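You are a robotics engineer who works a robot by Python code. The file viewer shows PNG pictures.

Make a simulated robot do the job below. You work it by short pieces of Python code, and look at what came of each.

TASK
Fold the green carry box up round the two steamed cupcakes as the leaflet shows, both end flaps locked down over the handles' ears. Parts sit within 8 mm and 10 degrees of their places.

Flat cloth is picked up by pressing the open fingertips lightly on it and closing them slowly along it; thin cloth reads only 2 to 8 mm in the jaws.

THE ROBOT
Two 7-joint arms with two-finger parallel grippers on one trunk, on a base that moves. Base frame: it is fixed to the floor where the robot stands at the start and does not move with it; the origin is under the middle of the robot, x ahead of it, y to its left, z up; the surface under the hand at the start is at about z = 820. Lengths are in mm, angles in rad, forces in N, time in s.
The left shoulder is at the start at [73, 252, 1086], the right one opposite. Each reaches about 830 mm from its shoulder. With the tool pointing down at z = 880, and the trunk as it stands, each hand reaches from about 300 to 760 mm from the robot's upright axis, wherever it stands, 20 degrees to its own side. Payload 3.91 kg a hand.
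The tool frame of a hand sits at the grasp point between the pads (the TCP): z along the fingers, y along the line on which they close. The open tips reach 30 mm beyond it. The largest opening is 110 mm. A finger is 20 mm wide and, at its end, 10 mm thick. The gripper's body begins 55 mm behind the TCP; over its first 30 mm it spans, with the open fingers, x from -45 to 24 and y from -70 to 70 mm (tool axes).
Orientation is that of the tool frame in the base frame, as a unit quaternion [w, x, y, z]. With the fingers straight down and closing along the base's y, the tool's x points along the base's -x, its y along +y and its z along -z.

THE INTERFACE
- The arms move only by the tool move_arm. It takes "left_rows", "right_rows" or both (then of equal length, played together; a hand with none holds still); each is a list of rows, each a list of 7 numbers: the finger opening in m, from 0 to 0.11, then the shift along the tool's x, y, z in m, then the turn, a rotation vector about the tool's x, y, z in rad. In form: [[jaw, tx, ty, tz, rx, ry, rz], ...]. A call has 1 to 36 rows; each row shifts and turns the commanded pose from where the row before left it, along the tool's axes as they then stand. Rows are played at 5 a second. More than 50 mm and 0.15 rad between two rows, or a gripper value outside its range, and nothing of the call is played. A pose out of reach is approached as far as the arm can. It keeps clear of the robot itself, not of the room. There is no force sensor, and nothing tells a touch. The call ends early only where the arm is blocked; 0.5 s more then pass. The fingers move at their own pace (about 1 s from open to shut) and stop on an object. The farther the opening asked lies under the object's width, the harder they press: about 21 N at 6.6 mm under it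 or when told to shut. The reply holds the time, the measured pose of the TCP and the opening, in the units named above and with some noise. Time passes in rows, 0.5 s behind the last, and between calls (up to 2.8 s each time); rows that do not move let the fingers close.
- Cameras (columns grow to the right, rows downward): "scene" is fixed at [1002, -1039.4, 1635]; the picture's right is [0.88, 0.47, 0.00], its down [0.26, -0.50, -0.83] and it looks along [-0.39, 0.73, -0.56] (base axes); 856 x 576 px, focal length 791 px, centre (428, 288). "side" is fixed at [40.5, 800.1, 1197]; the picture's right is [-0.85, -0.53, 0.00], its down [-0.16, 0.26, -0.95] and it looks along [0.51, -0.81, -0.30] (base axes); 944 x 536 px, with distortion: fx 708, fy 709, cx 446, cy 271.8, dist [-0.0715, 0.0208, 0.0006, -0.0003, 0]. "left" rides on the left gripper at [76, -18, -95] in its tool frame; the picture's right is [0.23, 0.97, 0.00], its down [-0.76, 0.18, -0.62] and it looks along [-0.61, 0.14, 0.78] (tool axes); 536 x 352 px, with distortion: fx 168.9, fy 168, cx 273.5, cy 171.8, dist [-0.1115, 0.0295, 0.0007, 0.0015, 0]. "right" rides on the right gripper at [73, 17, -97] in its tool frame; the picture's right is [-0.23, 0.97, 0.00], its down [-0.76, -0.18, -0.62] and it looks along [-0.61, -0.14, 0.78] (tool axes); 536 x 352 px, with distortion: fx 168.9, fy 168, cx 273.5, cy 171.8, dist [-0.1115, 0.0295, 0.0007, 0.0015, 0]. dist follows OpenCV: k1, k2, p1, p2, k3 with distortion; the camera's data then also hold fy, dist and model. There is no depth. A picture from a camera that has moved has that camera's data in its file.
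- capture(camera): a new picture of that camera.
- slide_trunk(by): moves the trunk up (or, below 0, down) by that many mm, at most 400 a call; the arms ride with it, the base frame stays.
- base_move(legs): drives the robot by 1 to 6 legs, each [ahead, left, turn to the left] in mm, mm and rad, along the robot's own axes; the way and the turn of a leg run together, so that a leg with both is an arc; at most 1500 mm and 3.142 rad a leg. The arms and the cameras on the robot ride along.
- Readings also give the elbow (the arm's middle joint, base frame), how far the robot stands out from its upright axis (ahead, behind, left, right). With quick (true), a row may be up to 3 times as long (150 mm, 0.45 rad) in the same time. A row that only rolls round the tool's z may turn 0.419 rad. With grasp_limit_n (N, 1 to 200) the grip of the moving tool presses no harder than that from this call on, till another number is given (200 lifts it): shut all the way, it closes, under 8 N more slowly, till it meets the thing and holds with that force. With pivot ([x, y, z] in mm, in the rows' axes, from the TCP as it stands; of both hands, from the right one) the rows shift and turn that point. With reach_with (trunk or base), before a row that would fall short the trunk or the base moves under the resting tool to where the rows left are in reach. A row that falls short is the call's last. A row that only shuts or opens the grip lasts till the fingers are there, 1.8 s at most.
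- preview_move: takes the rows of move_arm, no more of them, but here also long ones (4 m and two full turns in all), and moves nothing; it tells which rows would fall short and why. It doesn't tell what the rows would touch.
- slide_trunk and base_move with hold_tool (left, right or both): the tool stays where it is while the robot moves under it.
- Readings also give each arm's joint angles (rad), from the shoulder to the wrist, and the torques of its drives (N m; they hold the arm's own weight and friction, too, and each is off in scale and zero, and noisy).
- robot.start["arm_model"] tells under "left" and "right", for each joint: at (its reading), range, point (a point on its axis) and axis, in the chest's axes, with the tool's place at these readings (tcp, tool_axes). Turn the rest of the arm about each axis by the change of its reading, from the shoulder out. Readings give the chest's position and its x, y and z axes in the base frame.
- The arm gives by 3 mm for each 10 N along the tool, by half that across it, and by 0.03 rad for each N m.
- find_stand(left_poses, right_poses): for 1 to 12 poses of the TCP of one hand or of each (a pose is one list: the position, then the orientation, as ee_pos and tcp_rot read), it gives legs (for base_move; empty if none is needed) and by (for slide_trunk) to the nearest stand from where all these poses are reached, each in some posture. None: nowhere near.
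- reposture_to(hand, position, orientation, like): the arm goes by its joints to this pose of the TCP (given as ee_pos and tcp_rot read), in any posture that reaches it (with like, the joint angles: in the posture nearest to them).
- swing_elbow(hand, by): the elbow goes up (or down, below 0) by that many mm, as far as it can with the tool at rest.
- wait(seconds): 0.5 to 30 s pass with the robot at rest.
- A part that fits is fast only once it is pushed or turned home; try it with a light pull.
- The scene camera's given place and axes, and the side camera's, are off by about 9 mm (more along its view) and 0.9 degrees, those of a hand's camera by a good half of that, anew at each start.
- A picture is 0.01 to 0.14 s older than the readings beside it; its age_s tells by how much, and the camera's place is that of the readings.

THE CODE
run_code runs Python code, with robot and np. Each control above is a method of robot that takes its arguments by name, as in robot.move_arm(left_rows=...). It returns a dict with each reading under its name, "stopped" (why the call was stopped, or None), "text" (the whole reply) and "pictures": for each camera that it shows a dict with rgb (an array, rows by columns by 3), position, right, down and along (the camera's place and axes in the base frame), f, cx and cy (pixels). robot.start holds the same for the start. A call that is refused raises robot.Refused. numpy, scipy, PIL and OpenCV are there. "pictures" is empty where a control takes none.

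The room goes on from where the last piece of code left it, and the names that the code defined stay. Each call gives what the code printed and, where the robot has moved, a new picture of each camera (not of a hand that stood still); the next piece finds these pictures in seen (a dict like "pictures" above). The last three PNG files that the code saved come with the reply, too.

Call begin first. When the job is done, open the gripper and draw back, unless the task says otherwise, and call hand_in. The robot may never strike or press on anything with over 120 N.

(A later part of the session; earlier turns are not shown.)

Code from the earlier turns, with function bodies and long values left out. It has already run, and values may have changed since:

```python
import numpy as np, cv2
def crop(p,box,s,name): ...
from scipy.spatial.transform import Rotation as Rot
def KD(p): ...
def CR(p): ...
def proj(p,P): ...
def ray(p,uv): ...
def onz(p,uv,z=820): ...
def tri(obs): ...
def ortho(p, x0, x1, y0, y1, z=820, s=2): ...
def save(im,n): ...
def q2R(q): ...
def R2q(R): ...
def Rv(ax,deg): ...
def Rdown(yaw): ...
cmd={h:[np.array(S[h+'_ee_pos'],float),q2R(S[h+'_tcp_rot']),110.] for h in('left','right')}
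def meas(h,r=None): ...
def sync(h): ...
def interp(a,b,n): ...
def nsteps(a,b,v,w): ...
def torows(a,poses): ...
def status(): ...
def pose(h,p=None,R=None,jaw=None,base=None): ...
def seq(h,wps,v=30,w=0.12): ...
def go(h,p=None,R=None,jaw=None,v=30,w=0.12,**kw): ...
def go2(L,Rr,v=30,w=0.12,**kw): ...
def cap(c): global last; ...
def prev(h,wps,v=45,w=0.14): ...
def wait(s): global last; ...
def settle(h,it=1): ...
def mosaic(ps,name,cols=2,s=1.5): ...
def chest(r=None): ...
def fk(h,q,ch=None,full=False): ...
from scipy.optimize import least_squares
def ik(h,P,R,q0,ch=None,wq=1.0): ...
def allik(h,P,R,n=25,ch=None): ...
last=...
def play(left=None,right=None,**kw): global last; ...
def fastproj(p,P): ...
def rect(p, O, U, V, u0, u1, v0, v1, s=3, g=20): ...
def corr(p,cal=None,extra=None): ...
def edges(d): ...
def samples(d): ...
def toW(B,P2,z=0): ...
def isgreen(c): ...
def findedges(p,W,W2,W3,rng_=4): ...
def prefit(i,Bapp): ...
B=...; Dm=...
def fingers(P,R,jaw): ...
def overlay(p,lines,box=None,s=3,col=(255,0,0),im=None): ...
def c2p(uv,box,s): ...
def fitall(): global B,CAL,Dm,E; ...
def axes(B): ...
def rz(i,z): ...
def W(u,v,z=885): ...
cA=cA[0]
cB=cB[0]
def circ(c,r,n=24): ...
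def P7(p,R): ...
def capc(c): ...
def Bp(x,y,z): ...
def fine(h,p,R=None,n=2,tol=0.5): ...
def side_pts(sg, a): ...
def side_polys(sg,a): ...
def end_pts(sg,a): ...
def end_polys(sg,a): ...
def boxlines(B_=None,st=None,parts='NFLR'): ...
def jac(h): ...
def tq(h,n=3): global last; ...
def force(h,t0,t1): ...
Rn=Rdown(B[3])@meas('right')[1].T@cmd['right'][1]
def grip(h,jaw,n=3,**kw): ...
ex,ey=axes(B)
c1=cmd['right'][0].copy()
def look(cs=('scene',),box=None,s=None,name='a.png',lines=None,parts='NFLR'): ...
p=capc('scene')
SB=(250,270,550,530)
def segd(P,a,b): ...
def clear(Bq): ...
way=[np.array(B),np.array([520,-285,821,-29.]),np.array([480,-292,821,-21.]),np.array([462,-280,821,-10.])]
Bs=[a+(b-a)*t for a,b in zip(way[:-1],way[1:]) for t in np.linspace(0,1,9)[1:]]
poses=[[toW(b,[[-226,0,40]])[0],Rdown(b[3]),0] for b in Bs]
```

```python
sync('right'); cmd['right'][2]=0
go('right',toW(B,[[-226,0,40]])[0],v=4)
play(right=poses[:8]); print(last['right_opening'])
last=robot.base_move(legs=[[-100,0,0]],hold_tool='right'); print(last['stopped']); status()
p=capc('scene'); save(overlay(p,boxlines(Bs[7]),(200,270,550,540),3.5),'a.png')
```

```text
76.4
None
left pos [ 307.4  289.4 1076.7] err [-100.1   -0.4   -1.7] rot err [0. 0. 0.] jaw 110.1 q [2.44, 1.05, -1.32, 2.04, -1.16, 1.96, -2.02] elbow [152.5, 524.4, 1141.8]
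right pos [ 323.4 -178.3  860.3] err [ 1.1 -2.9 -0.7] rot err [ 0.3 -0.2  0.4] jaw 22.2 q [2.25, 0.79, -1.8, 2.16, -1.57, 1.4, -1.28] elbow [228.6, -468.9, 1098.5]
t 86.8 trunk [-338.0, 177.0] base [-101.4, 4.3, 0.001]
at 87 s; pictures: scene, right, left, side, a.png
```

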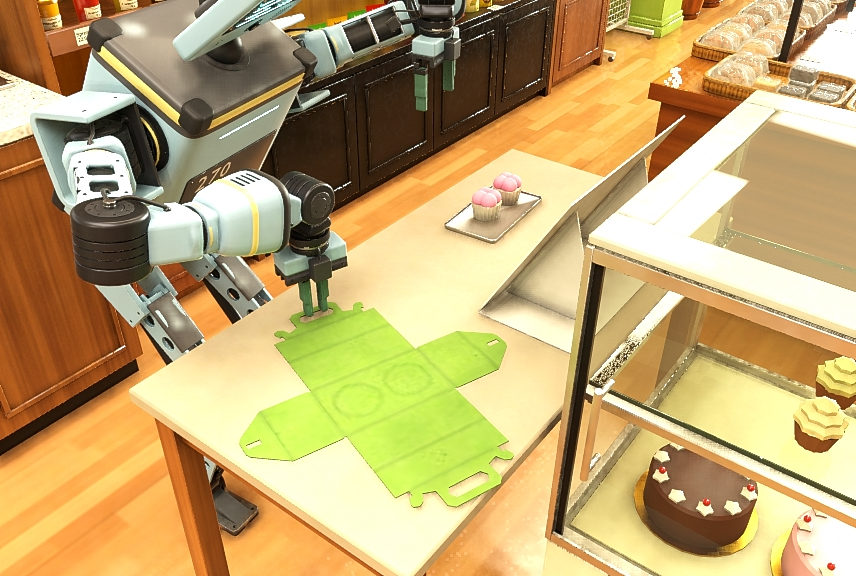

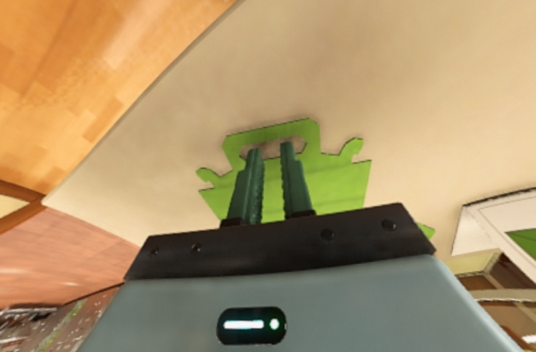

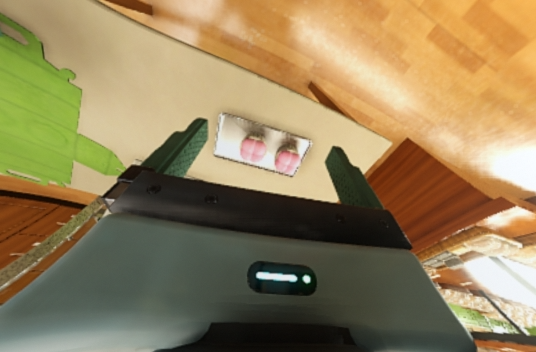

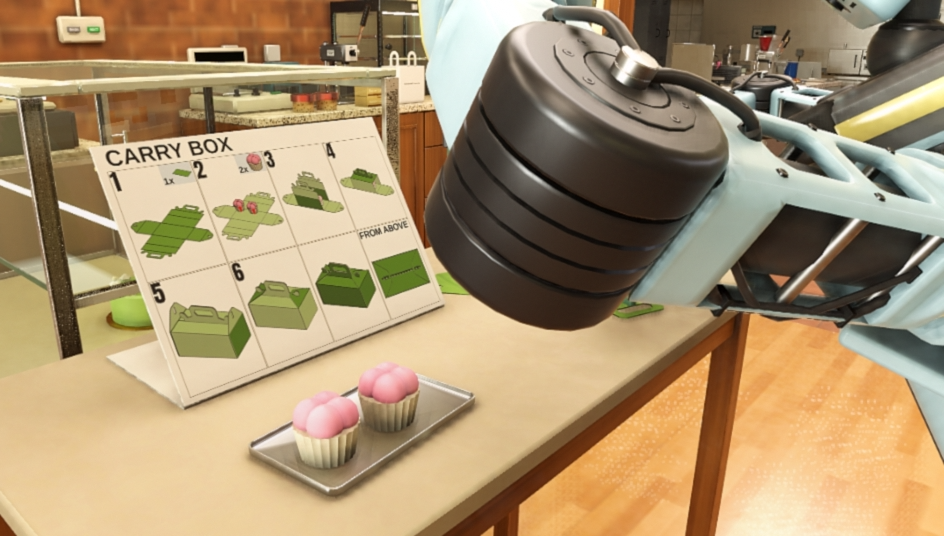

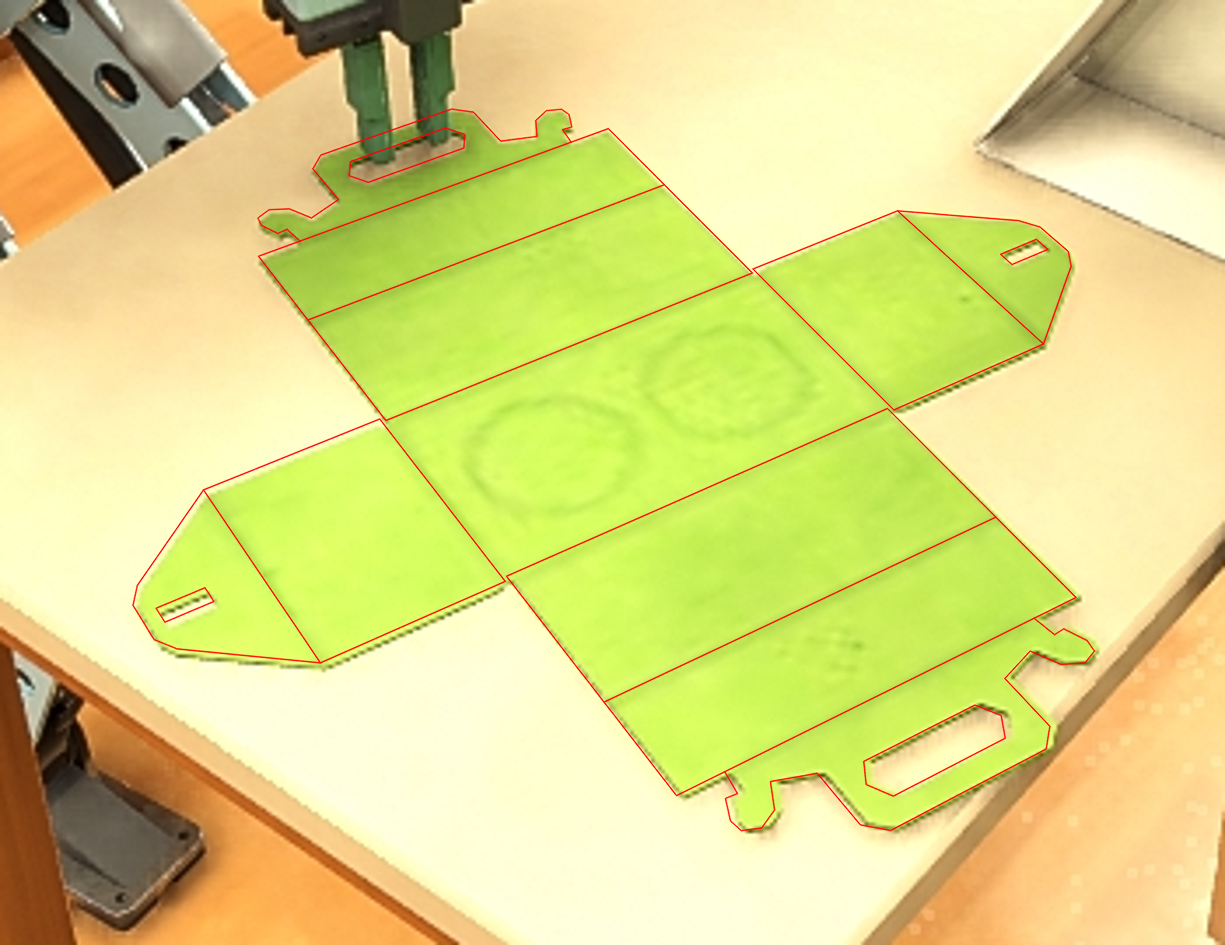

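```python
sync('left'); sync('right'); cmd['right'][2]=22
def fitflat(ps,B_,rgs=(6,3,2),sel=None):
    P,N=samples(Dm); 
    if sel is not None: m=sel(P); P=P[m];N=N[m]
    T=np.c_[-N[:,1],N[:,0]]; B_=np.array(B_,float)
    for rg in rgs:
        obs=[findedges(p,toW(B_,P),toW(B_,P+N),toW(B_,P+T),rg) for p in ps]
        def f(x):
            W_=toW([x[0],x[1],819.4,x[2]],P)
            return np.concatenate([((fastproj(p,W_[o[:,0].astype(int)])-o[:,1:3])*o[:,3:5]).sum(1) for p,o in zip(ps,obs) if len(o)])
        s=least_squares(f,B_[[0,1,3]],loss='soft_l1',f_scale=0.4); B_=np.array([s.x[0],s.x[1],819.4,s.x[2]])
    print('fit',B_,'n',[len(o) for o in obs],'rms',round(float(np.sqrt(np.mean(s.fun**2))),2))
    B_[2]=820.6
    return B_
B=fitflat([capc('scene')],Bs[7])
go('right',cmd['right'][0]+[0,0,60],jaw=110,grasp_limit_n=200)
go('right',Bp(0,0,30+30),Rdown(B[3])); 
tp=Bp(0,0,0); tp[2]=856
go('right',tp,v=6); print(fine('right',tp,Rdown(B[3])))
def touch(h,Fmax=3.5,step=1.0,nmax=12,d=np.array([0,0,-1.])):
    go(h,cmd[h][0]+0.5*d); t0,p0=tq(h,2); e0=(p0-cmd[h][0])@(-d)
    for k in range(nmax):
        go(h,cmd[h][0]+step*d); t1,p1=tq(h,1); F=force(h,t0,t1); e=(p1-cmd[h][0])@(-d)-e0
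        if F@(-d)>Fmax and e>0.6 or e>3.0: break
    print('touch at',p1,'F',F,'lag',round(e,1)); return p1
touch('right',3.5)
```

```text
fit [ 521.4 -284.6  819.4  -28.6] n [167] rms 0.27
[-1.4  0.5  0.7]
touch at [ 521.7 -284.3  851. ] F [-0.4 -0.2  6.1] lag 1.5
at 102 s; pictures: scene, right, side
```

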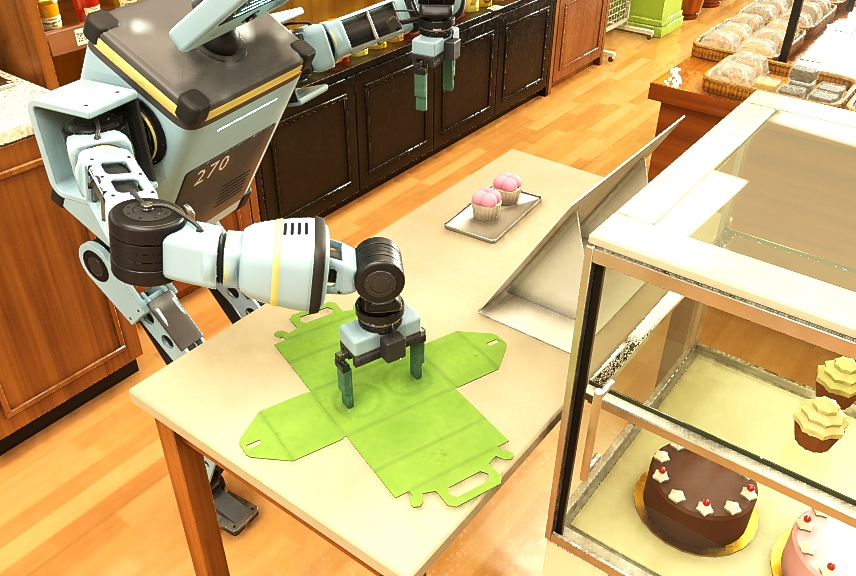

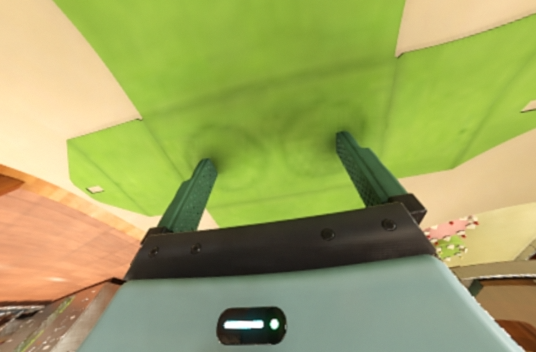

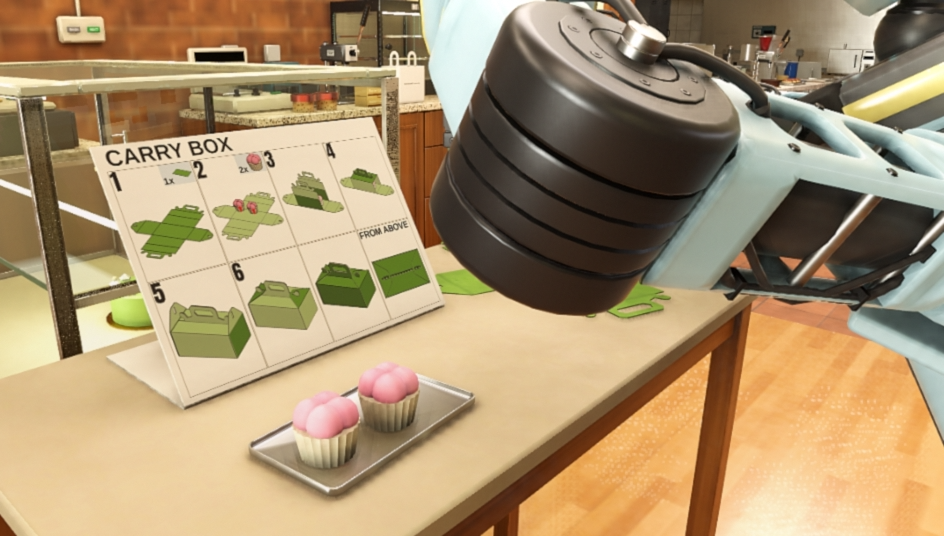

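```python
zc=cmd['right'][0][2]
off=cmd['right'][0][:2]-B[:2]; Roff=Rdown(B[3]).T@cmd['right'][1]
way=[np.array(B),np.array([485,-291,821,-21.]),np.array([468,-280,821,-12.])]
Bs=[a+(b-a)*t for a,b in zip(way[:-1],way[1:]) for t in np.linspace(0,1,11)[1:]]
print(min(round(clear(b)) for b in Bs))
play(right=[[np.r_[b[:2]+off,zc],Rdown(b[3])@Roff,110] for b in Bs])
go('right',cmd['right'][0]+[0,0,12],v=4); go('right',cmd['right'][0]+[0,0,130]); wait(0.5)
ps=[capc('scene'),capc('right')]
B=fitflat(ps,Bs[-1])
save(overlay(ps[0],boxlines(),(180,270,530,540),3.5),'a.png')
```

```text
33
fit [ 483.6 -277.5  819.4  -21.2] n [182, 136] rms 0.39
at 109 s; pictures: scene, right, side, a.png
```

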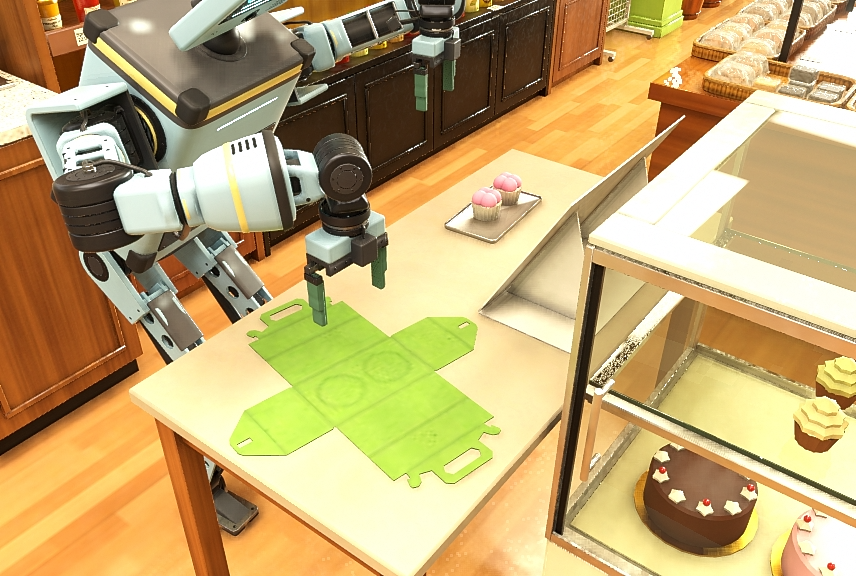

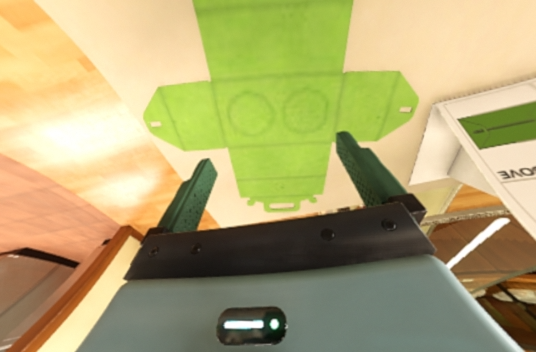

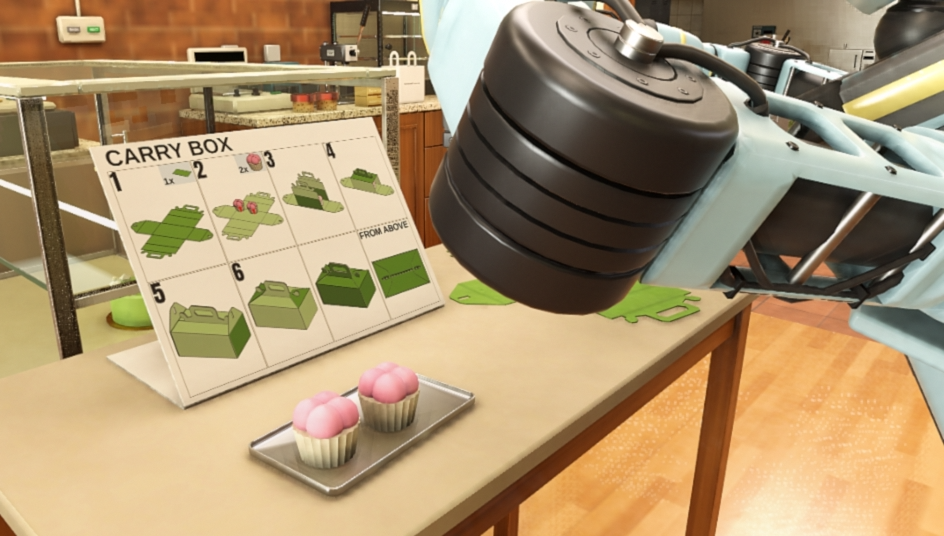

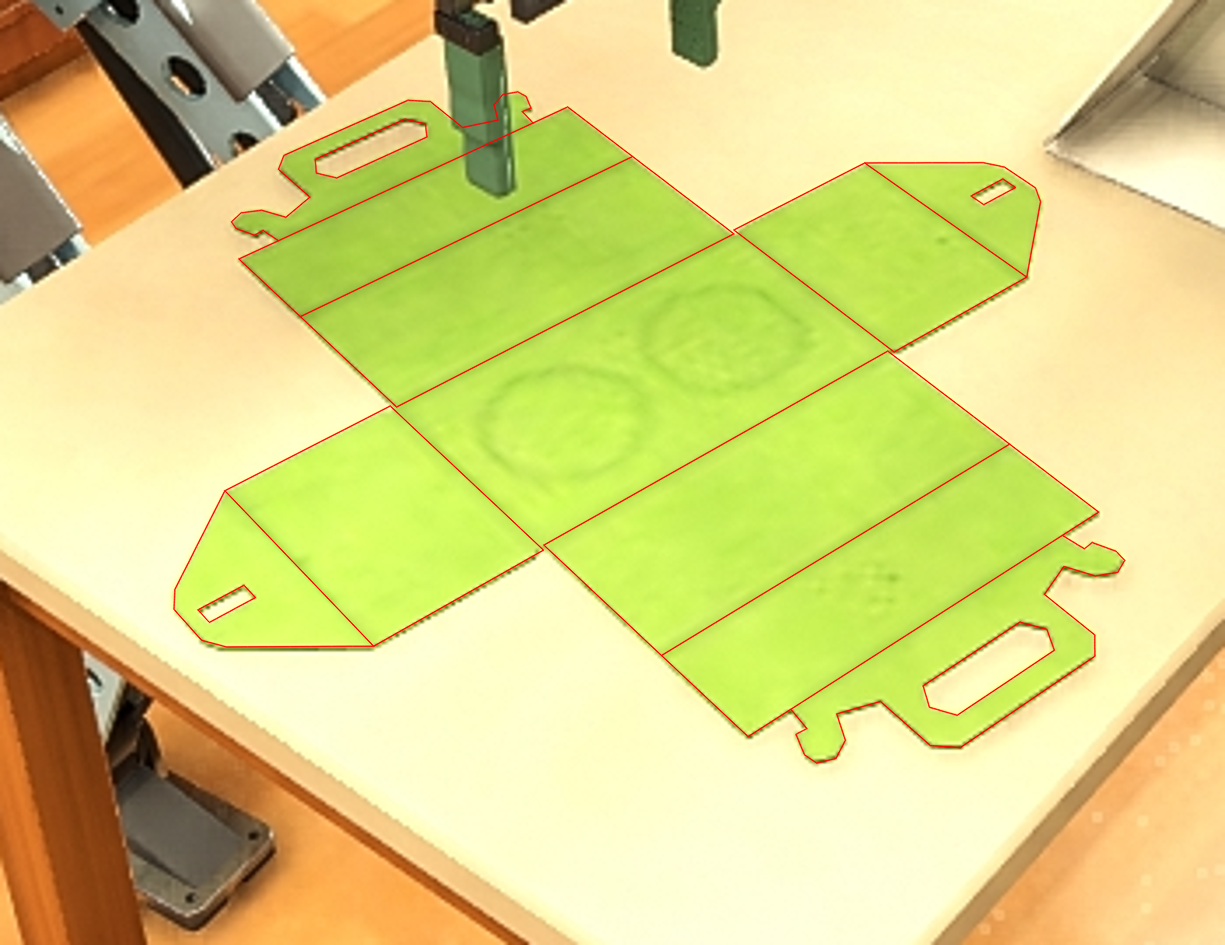

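```python
go('right',[290,-400,1040],Rdown(0))
last=robot.base_move(legs=[[70,-240,0]]); print(last['stopped'])
sync('left');sync('right');status()
ringL=Bp(0,44,0);ringR=Bp(0,-44,0)
print(prev('left',[([cA[0],cA[1],980],Rdown(83)),([cA[0],cA[1],860],None),([cA[0],cA[1],980],None),([*ringR[:2],980],Rdown(90+B[3])),([*ringR[:2],860],None),([*ringR[:2],980],None),([cB[0],cB[1],980],Rdown(83)),([cB[0],cB[1],860],None)]))
```

```text
None
left pos [ 377.7   48.3 1076.9] err [0. 0. 0.] rot err [0. 0. 0.] jaw 110.1 q [2.4, 1.06, -1.33, 2.06, -1.19, 1.93, -2.03] elbow [225.9, 291.0, 1147.2]
right pos [ 360.5 -639.7 1040.2] err [0. 0. 0.] rot err [0. 0. 0.] jaw 109.2 q [2.5, 1.38, -1.54, 2.08, -1.29, 1.9, -2.39] elbow [128.1, -813.9, 1123.1]
t 114.5 trunk [-351.0, 163.0] base [-31.3, -239.5, -0.003]
every row is in reach
at 114 s; pictures: scene, right, left, side
```

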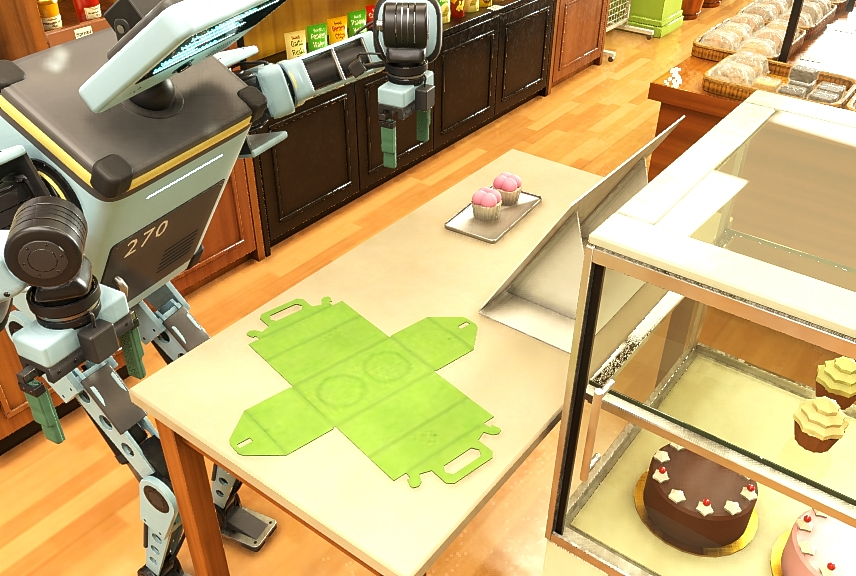

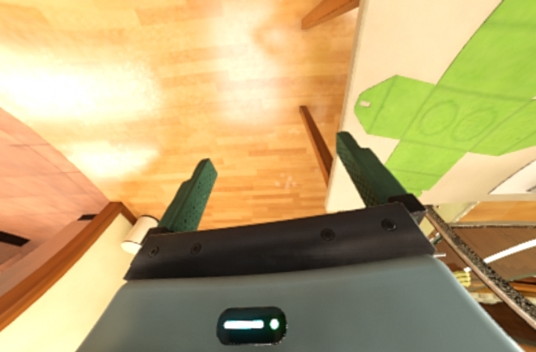

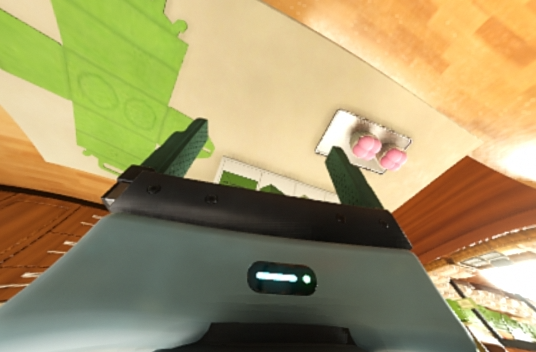

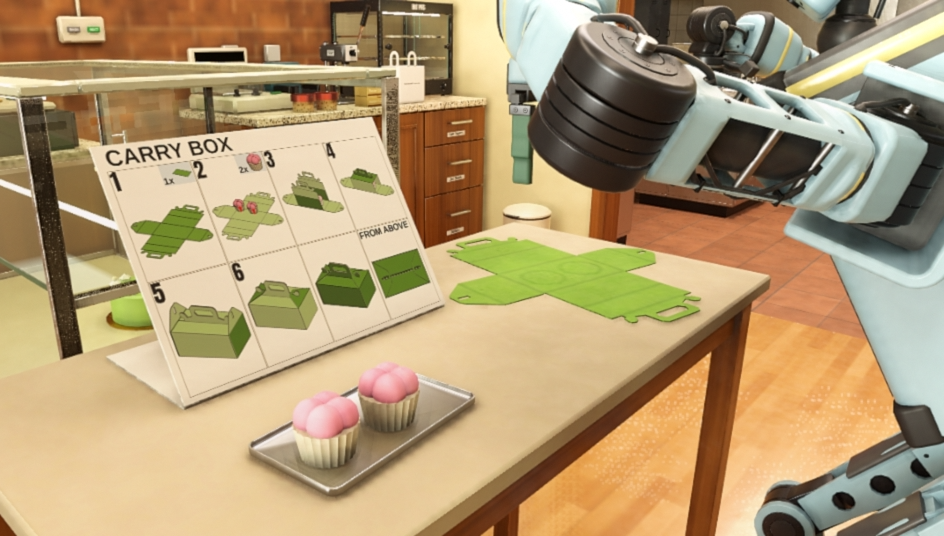

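```python
def cuplines(c,z0=821): return circ([c[0],c[1],z0],26)+circ([c[0],c[1],z0+35],31)+[(np.array([c[0]-3,c[1],z0+54]),np.array([c[0]+3,c[1],z0+54])),(np.array([c[0],c[1]-3,z0+54]),np.array([c[0],c[1]+3,z0+54]))]
go('left',[cA[0],cA[1],1000],Rdown(85),100)
tp=[cA[0],cA[1],935]; go('left',tp,v=15); print(fine('left',tp,Rdown(85)))
p=capc('left'); save(overlay(p,cuplines(cA)+cuplines(cB),(150,30,400,230),4),'a.png')
```

```text
[ 0.  -0.9  0.3]
at 121 s; pictures: scene, left, side, a.png
```

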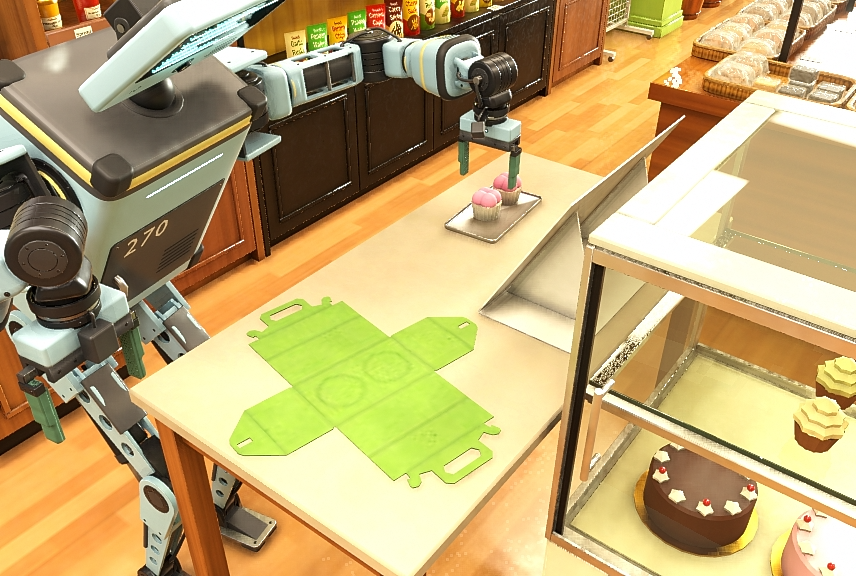

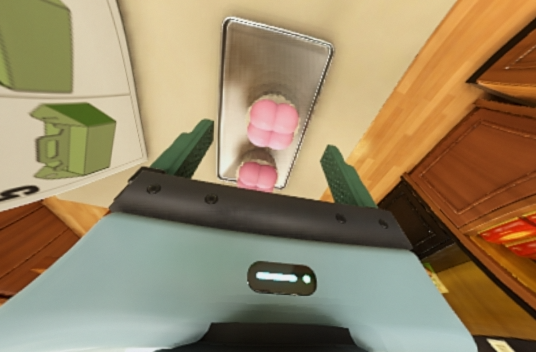

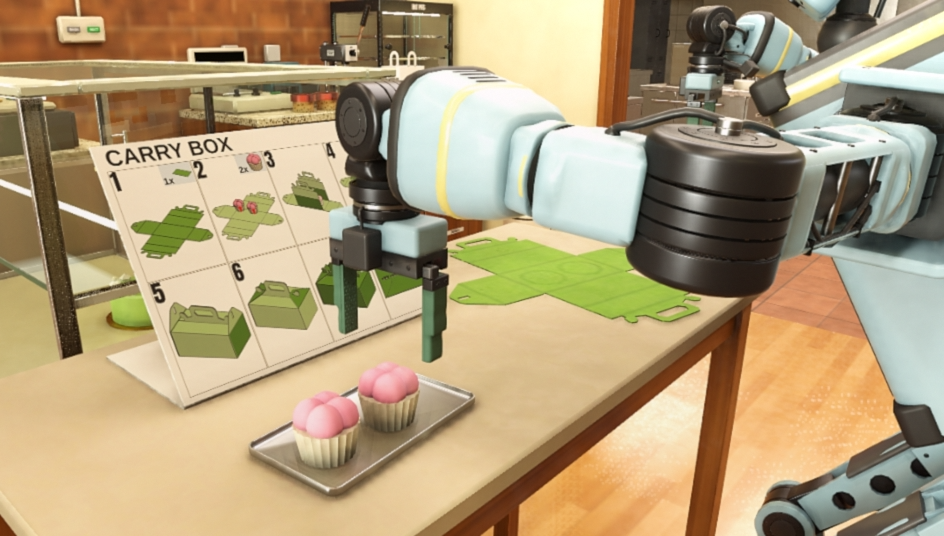

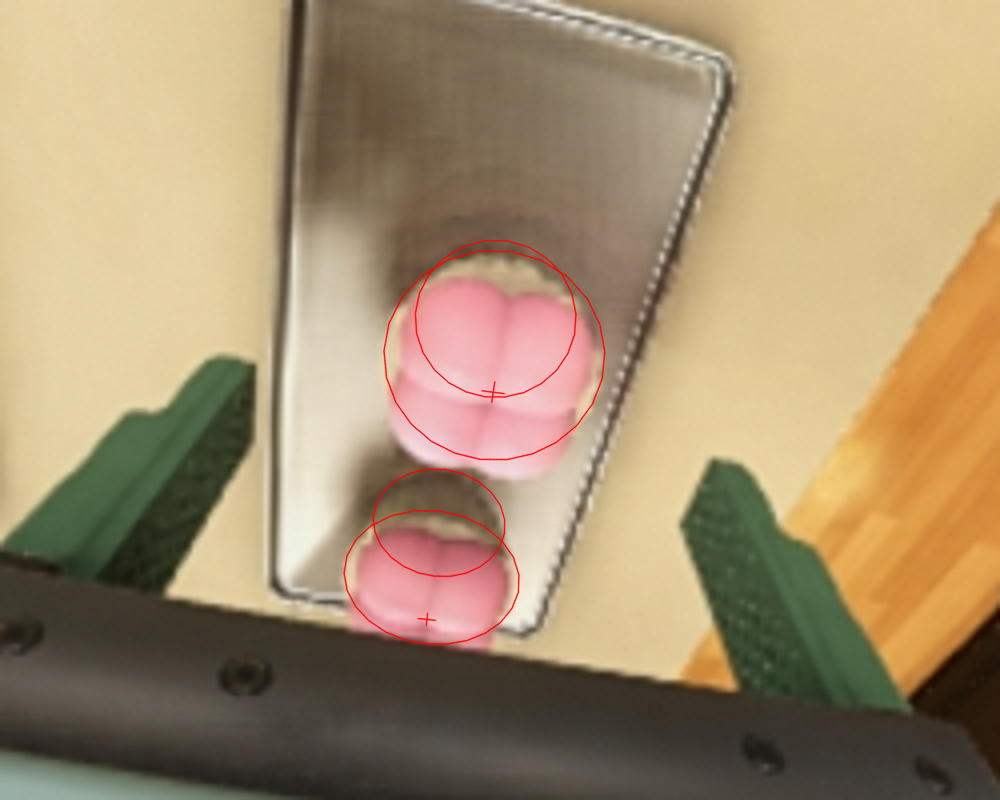

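```python
cA2=cA+[0,2,0]
tp=[cA2[0],cA2[1],864]; go('left',[cA2[0],cA2[1],925],jaw=84); go('left',tp,v=10); print(fine('left',tp,Rdown(85)))
gA=meas('left')
grip('left',0,4,grasp_limit_n=5); wait(0.5); print(last['left_opening'])
go('left',cmd['left'][0]+[0,0,12],v=3); go('left',cmd['left'][0]+[0,0,70],v=12); print(last['left_opening'])
p=capc('left'); m=meas('left')[0]
save(overlay(p,cuplines(m,m[2]-43),(150,60,400,260),4),'a.png')
```

```text
[-0.8 -0.2  0.4]
61.3
61.3
at 132 s; pictures: scene, left, side, a.png
```

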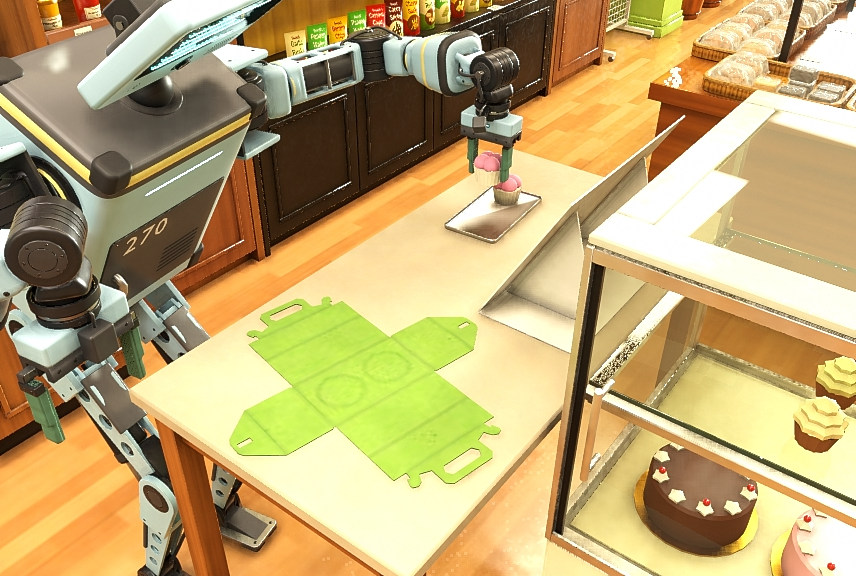

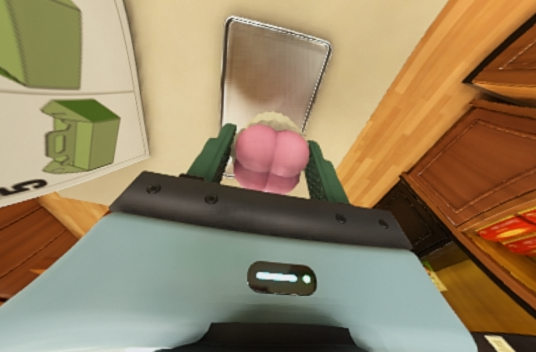

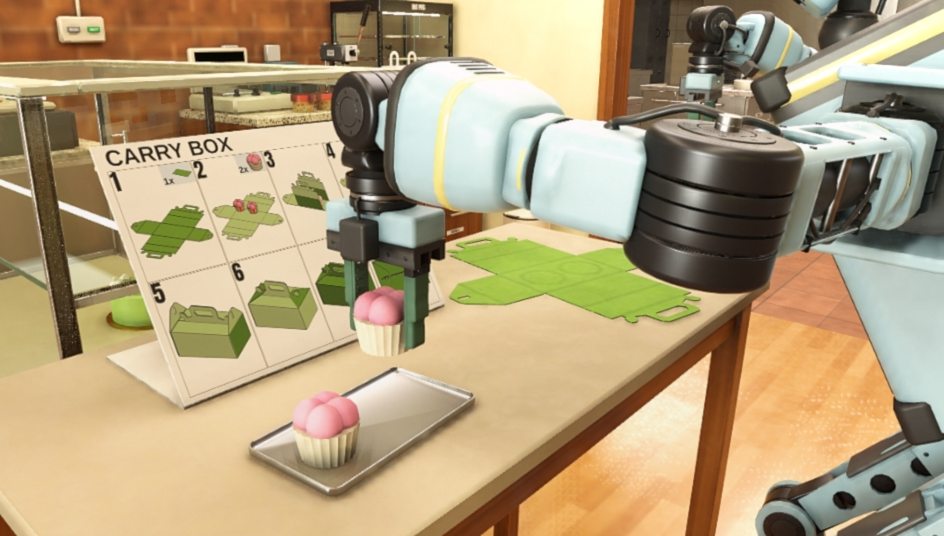

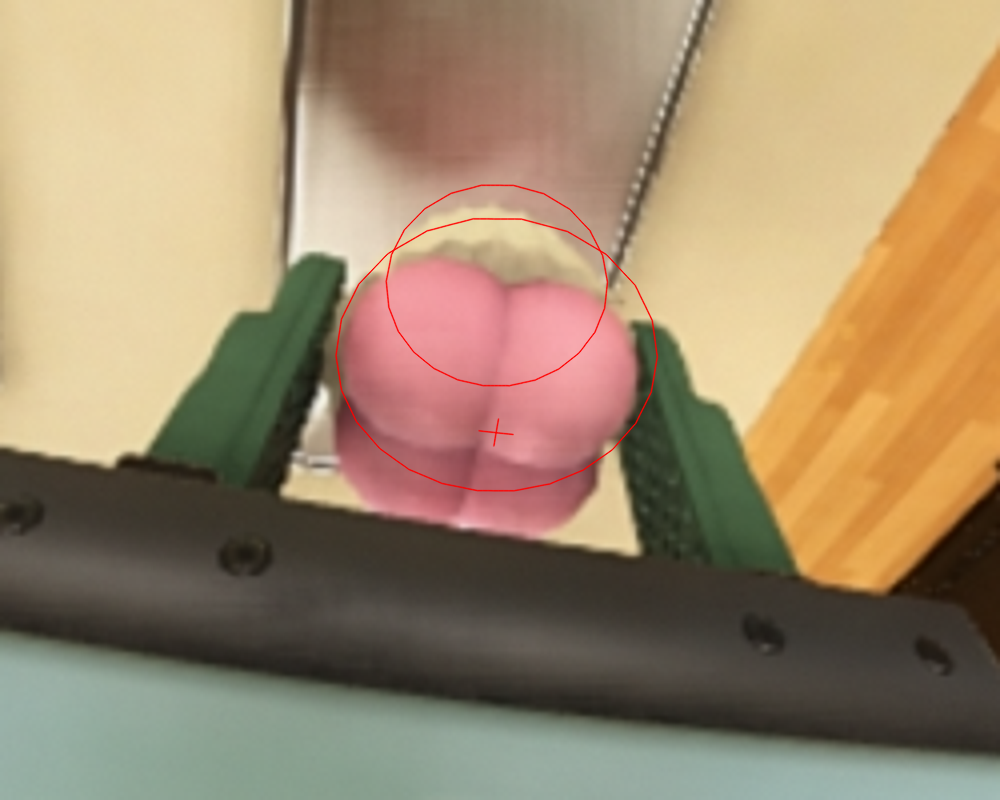

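```python
Rp=Rdown(90+B[3])
go('left',[430,0,955],Rdown(78),v=25); go('left',[*ringR[:2],950],Rp,v=25)
tp=[*ringR[:2],872]; go('left',tp,v=10); print(fine('left',tp,Rp), last['left_opening'])
m=meas('left')[0]; L=cuplines(m,m[2]-42.5)+circ(ringR,36)+circ(ringL,36)
a=overlay(capc('scene'),L+fingers(*meas('left'),61),(290,320,410,420),7); b=overlay(capc('side'),L+fingers(*meas('left'),61),(530,200,650,300),7); c=overlay(capc('left'),L,(170,60,380,235),4)
save(np.vstack([np.hstack([a,b]),np.hstack([c,c*0])]),'a.png')
```

```text
[-0.1 -1.3 -1.2] 61.3
at 142 s; pictures: scene, left, side, a.png
```

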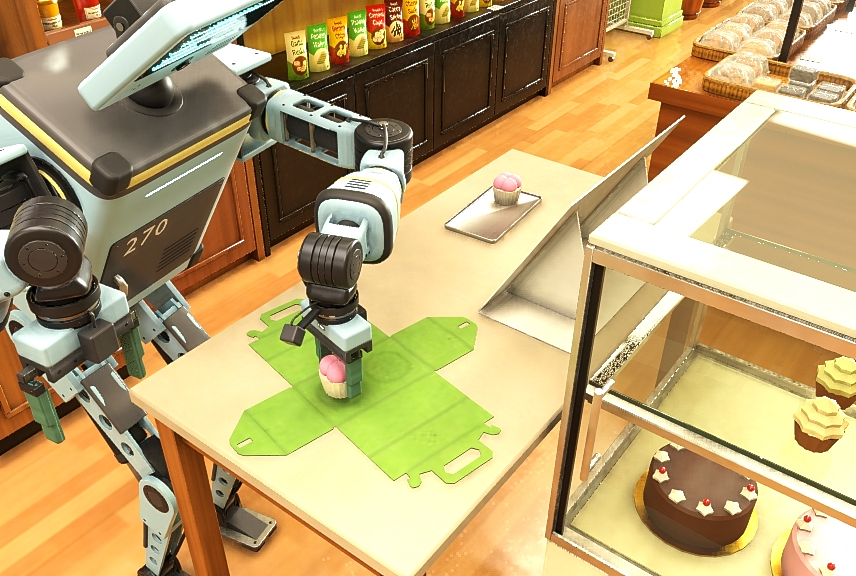

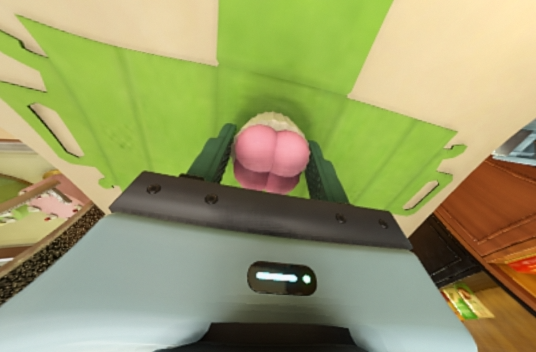

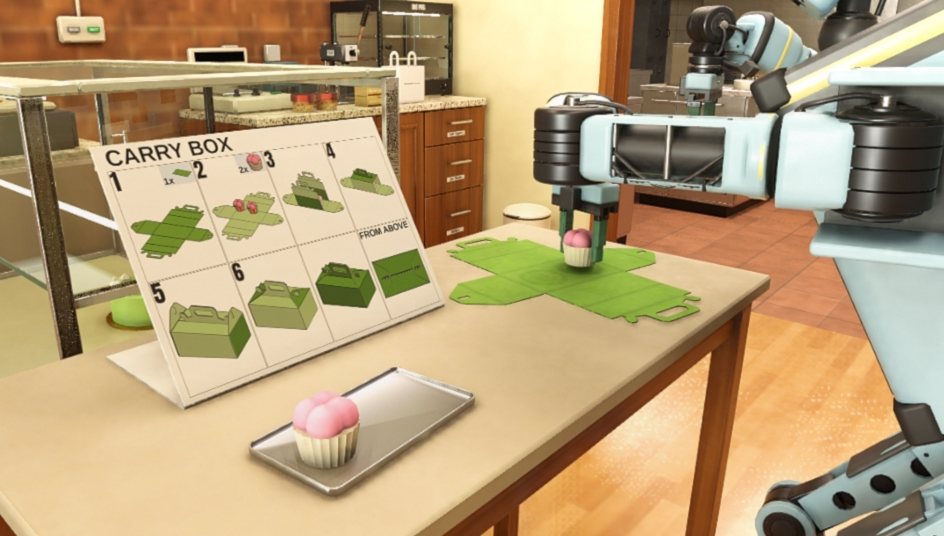

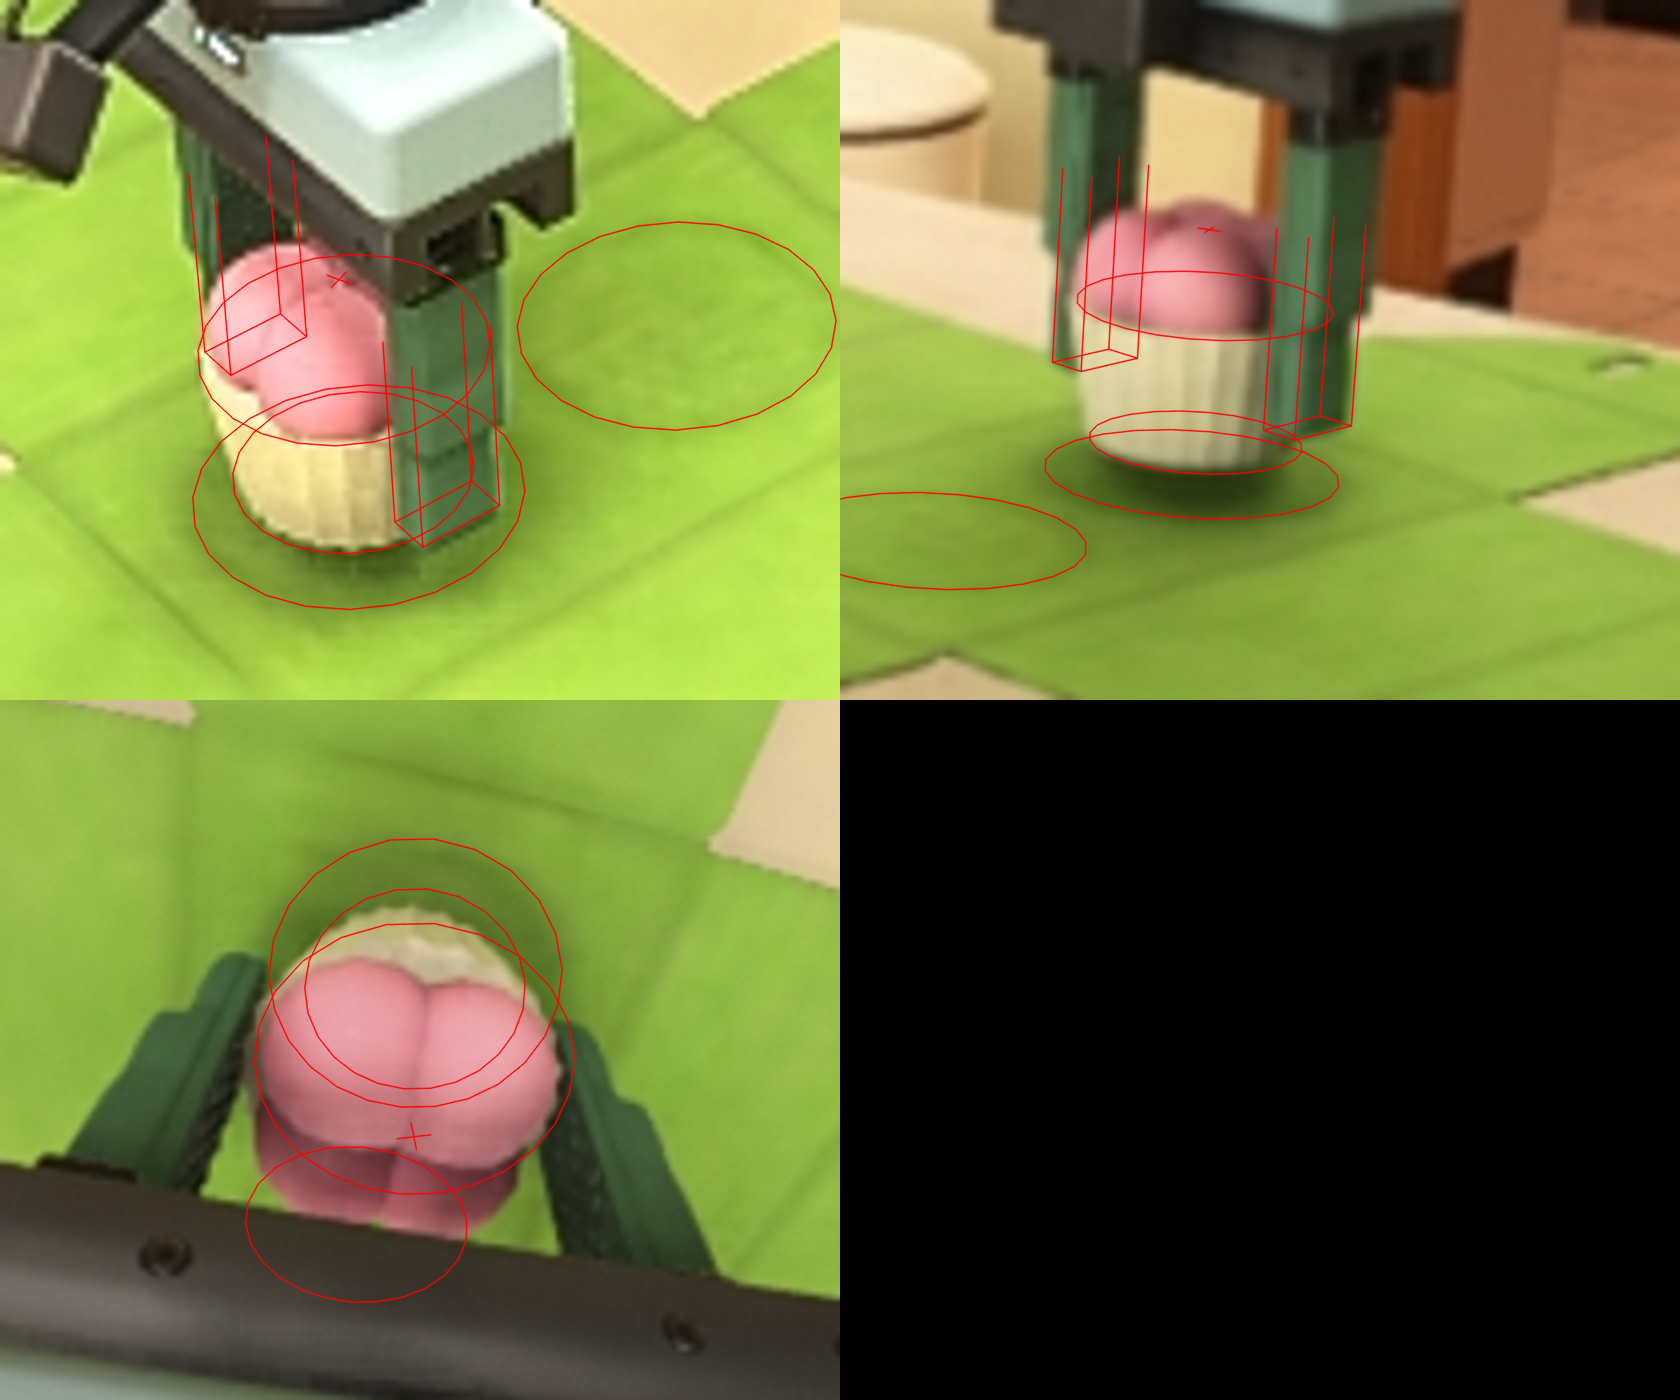

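```python
c=cmd['left'][0]+(np.array(tp)-meas('left')[0])*[.7,.7,0]
go('left',c+[0,0,-4.5],v=2); touch('left',1.5,step=0.8,nmax=8)
grip('left',84,3); go('left',cmd['left'][0]+[0,0,90],v=12)
wait(0.5); pA=[capc('left'),capc('scene'),capc('side')]
go('left',[430,0,980],Rdown(78),v=35); go('left',[cB[0],cB[1]+2,980],Rdown(83.5),v=35)
tp=[cB[0],cB[1]+2,930]; go('left',tp,v=15); print(fine('left',tp,Rdown(83.5)))
p=capc('left')
L=cuplines(ringR,822)+circ(ringR,36)+circ(ringL,36)
a=overlay(capc('scene'),L,(290,320,410,420),7); b=overlay(pA[0],L,(170,30,380,205),4); c=overlay(p,cuplines(cB+[0,2,0],823),(170,30,380,205),4)
save(np.vstack([np.hstack([a,b]),np.hstack([c,c*0])]),'a.png')
```

```text
touch at [ 467.6 -317.2  861.2] F [0.4 0.1 3.8] lag 0.9
[ 0.8 -0.6 -0.3]
at 163 s; pictures: scene, left, side, a.png
```

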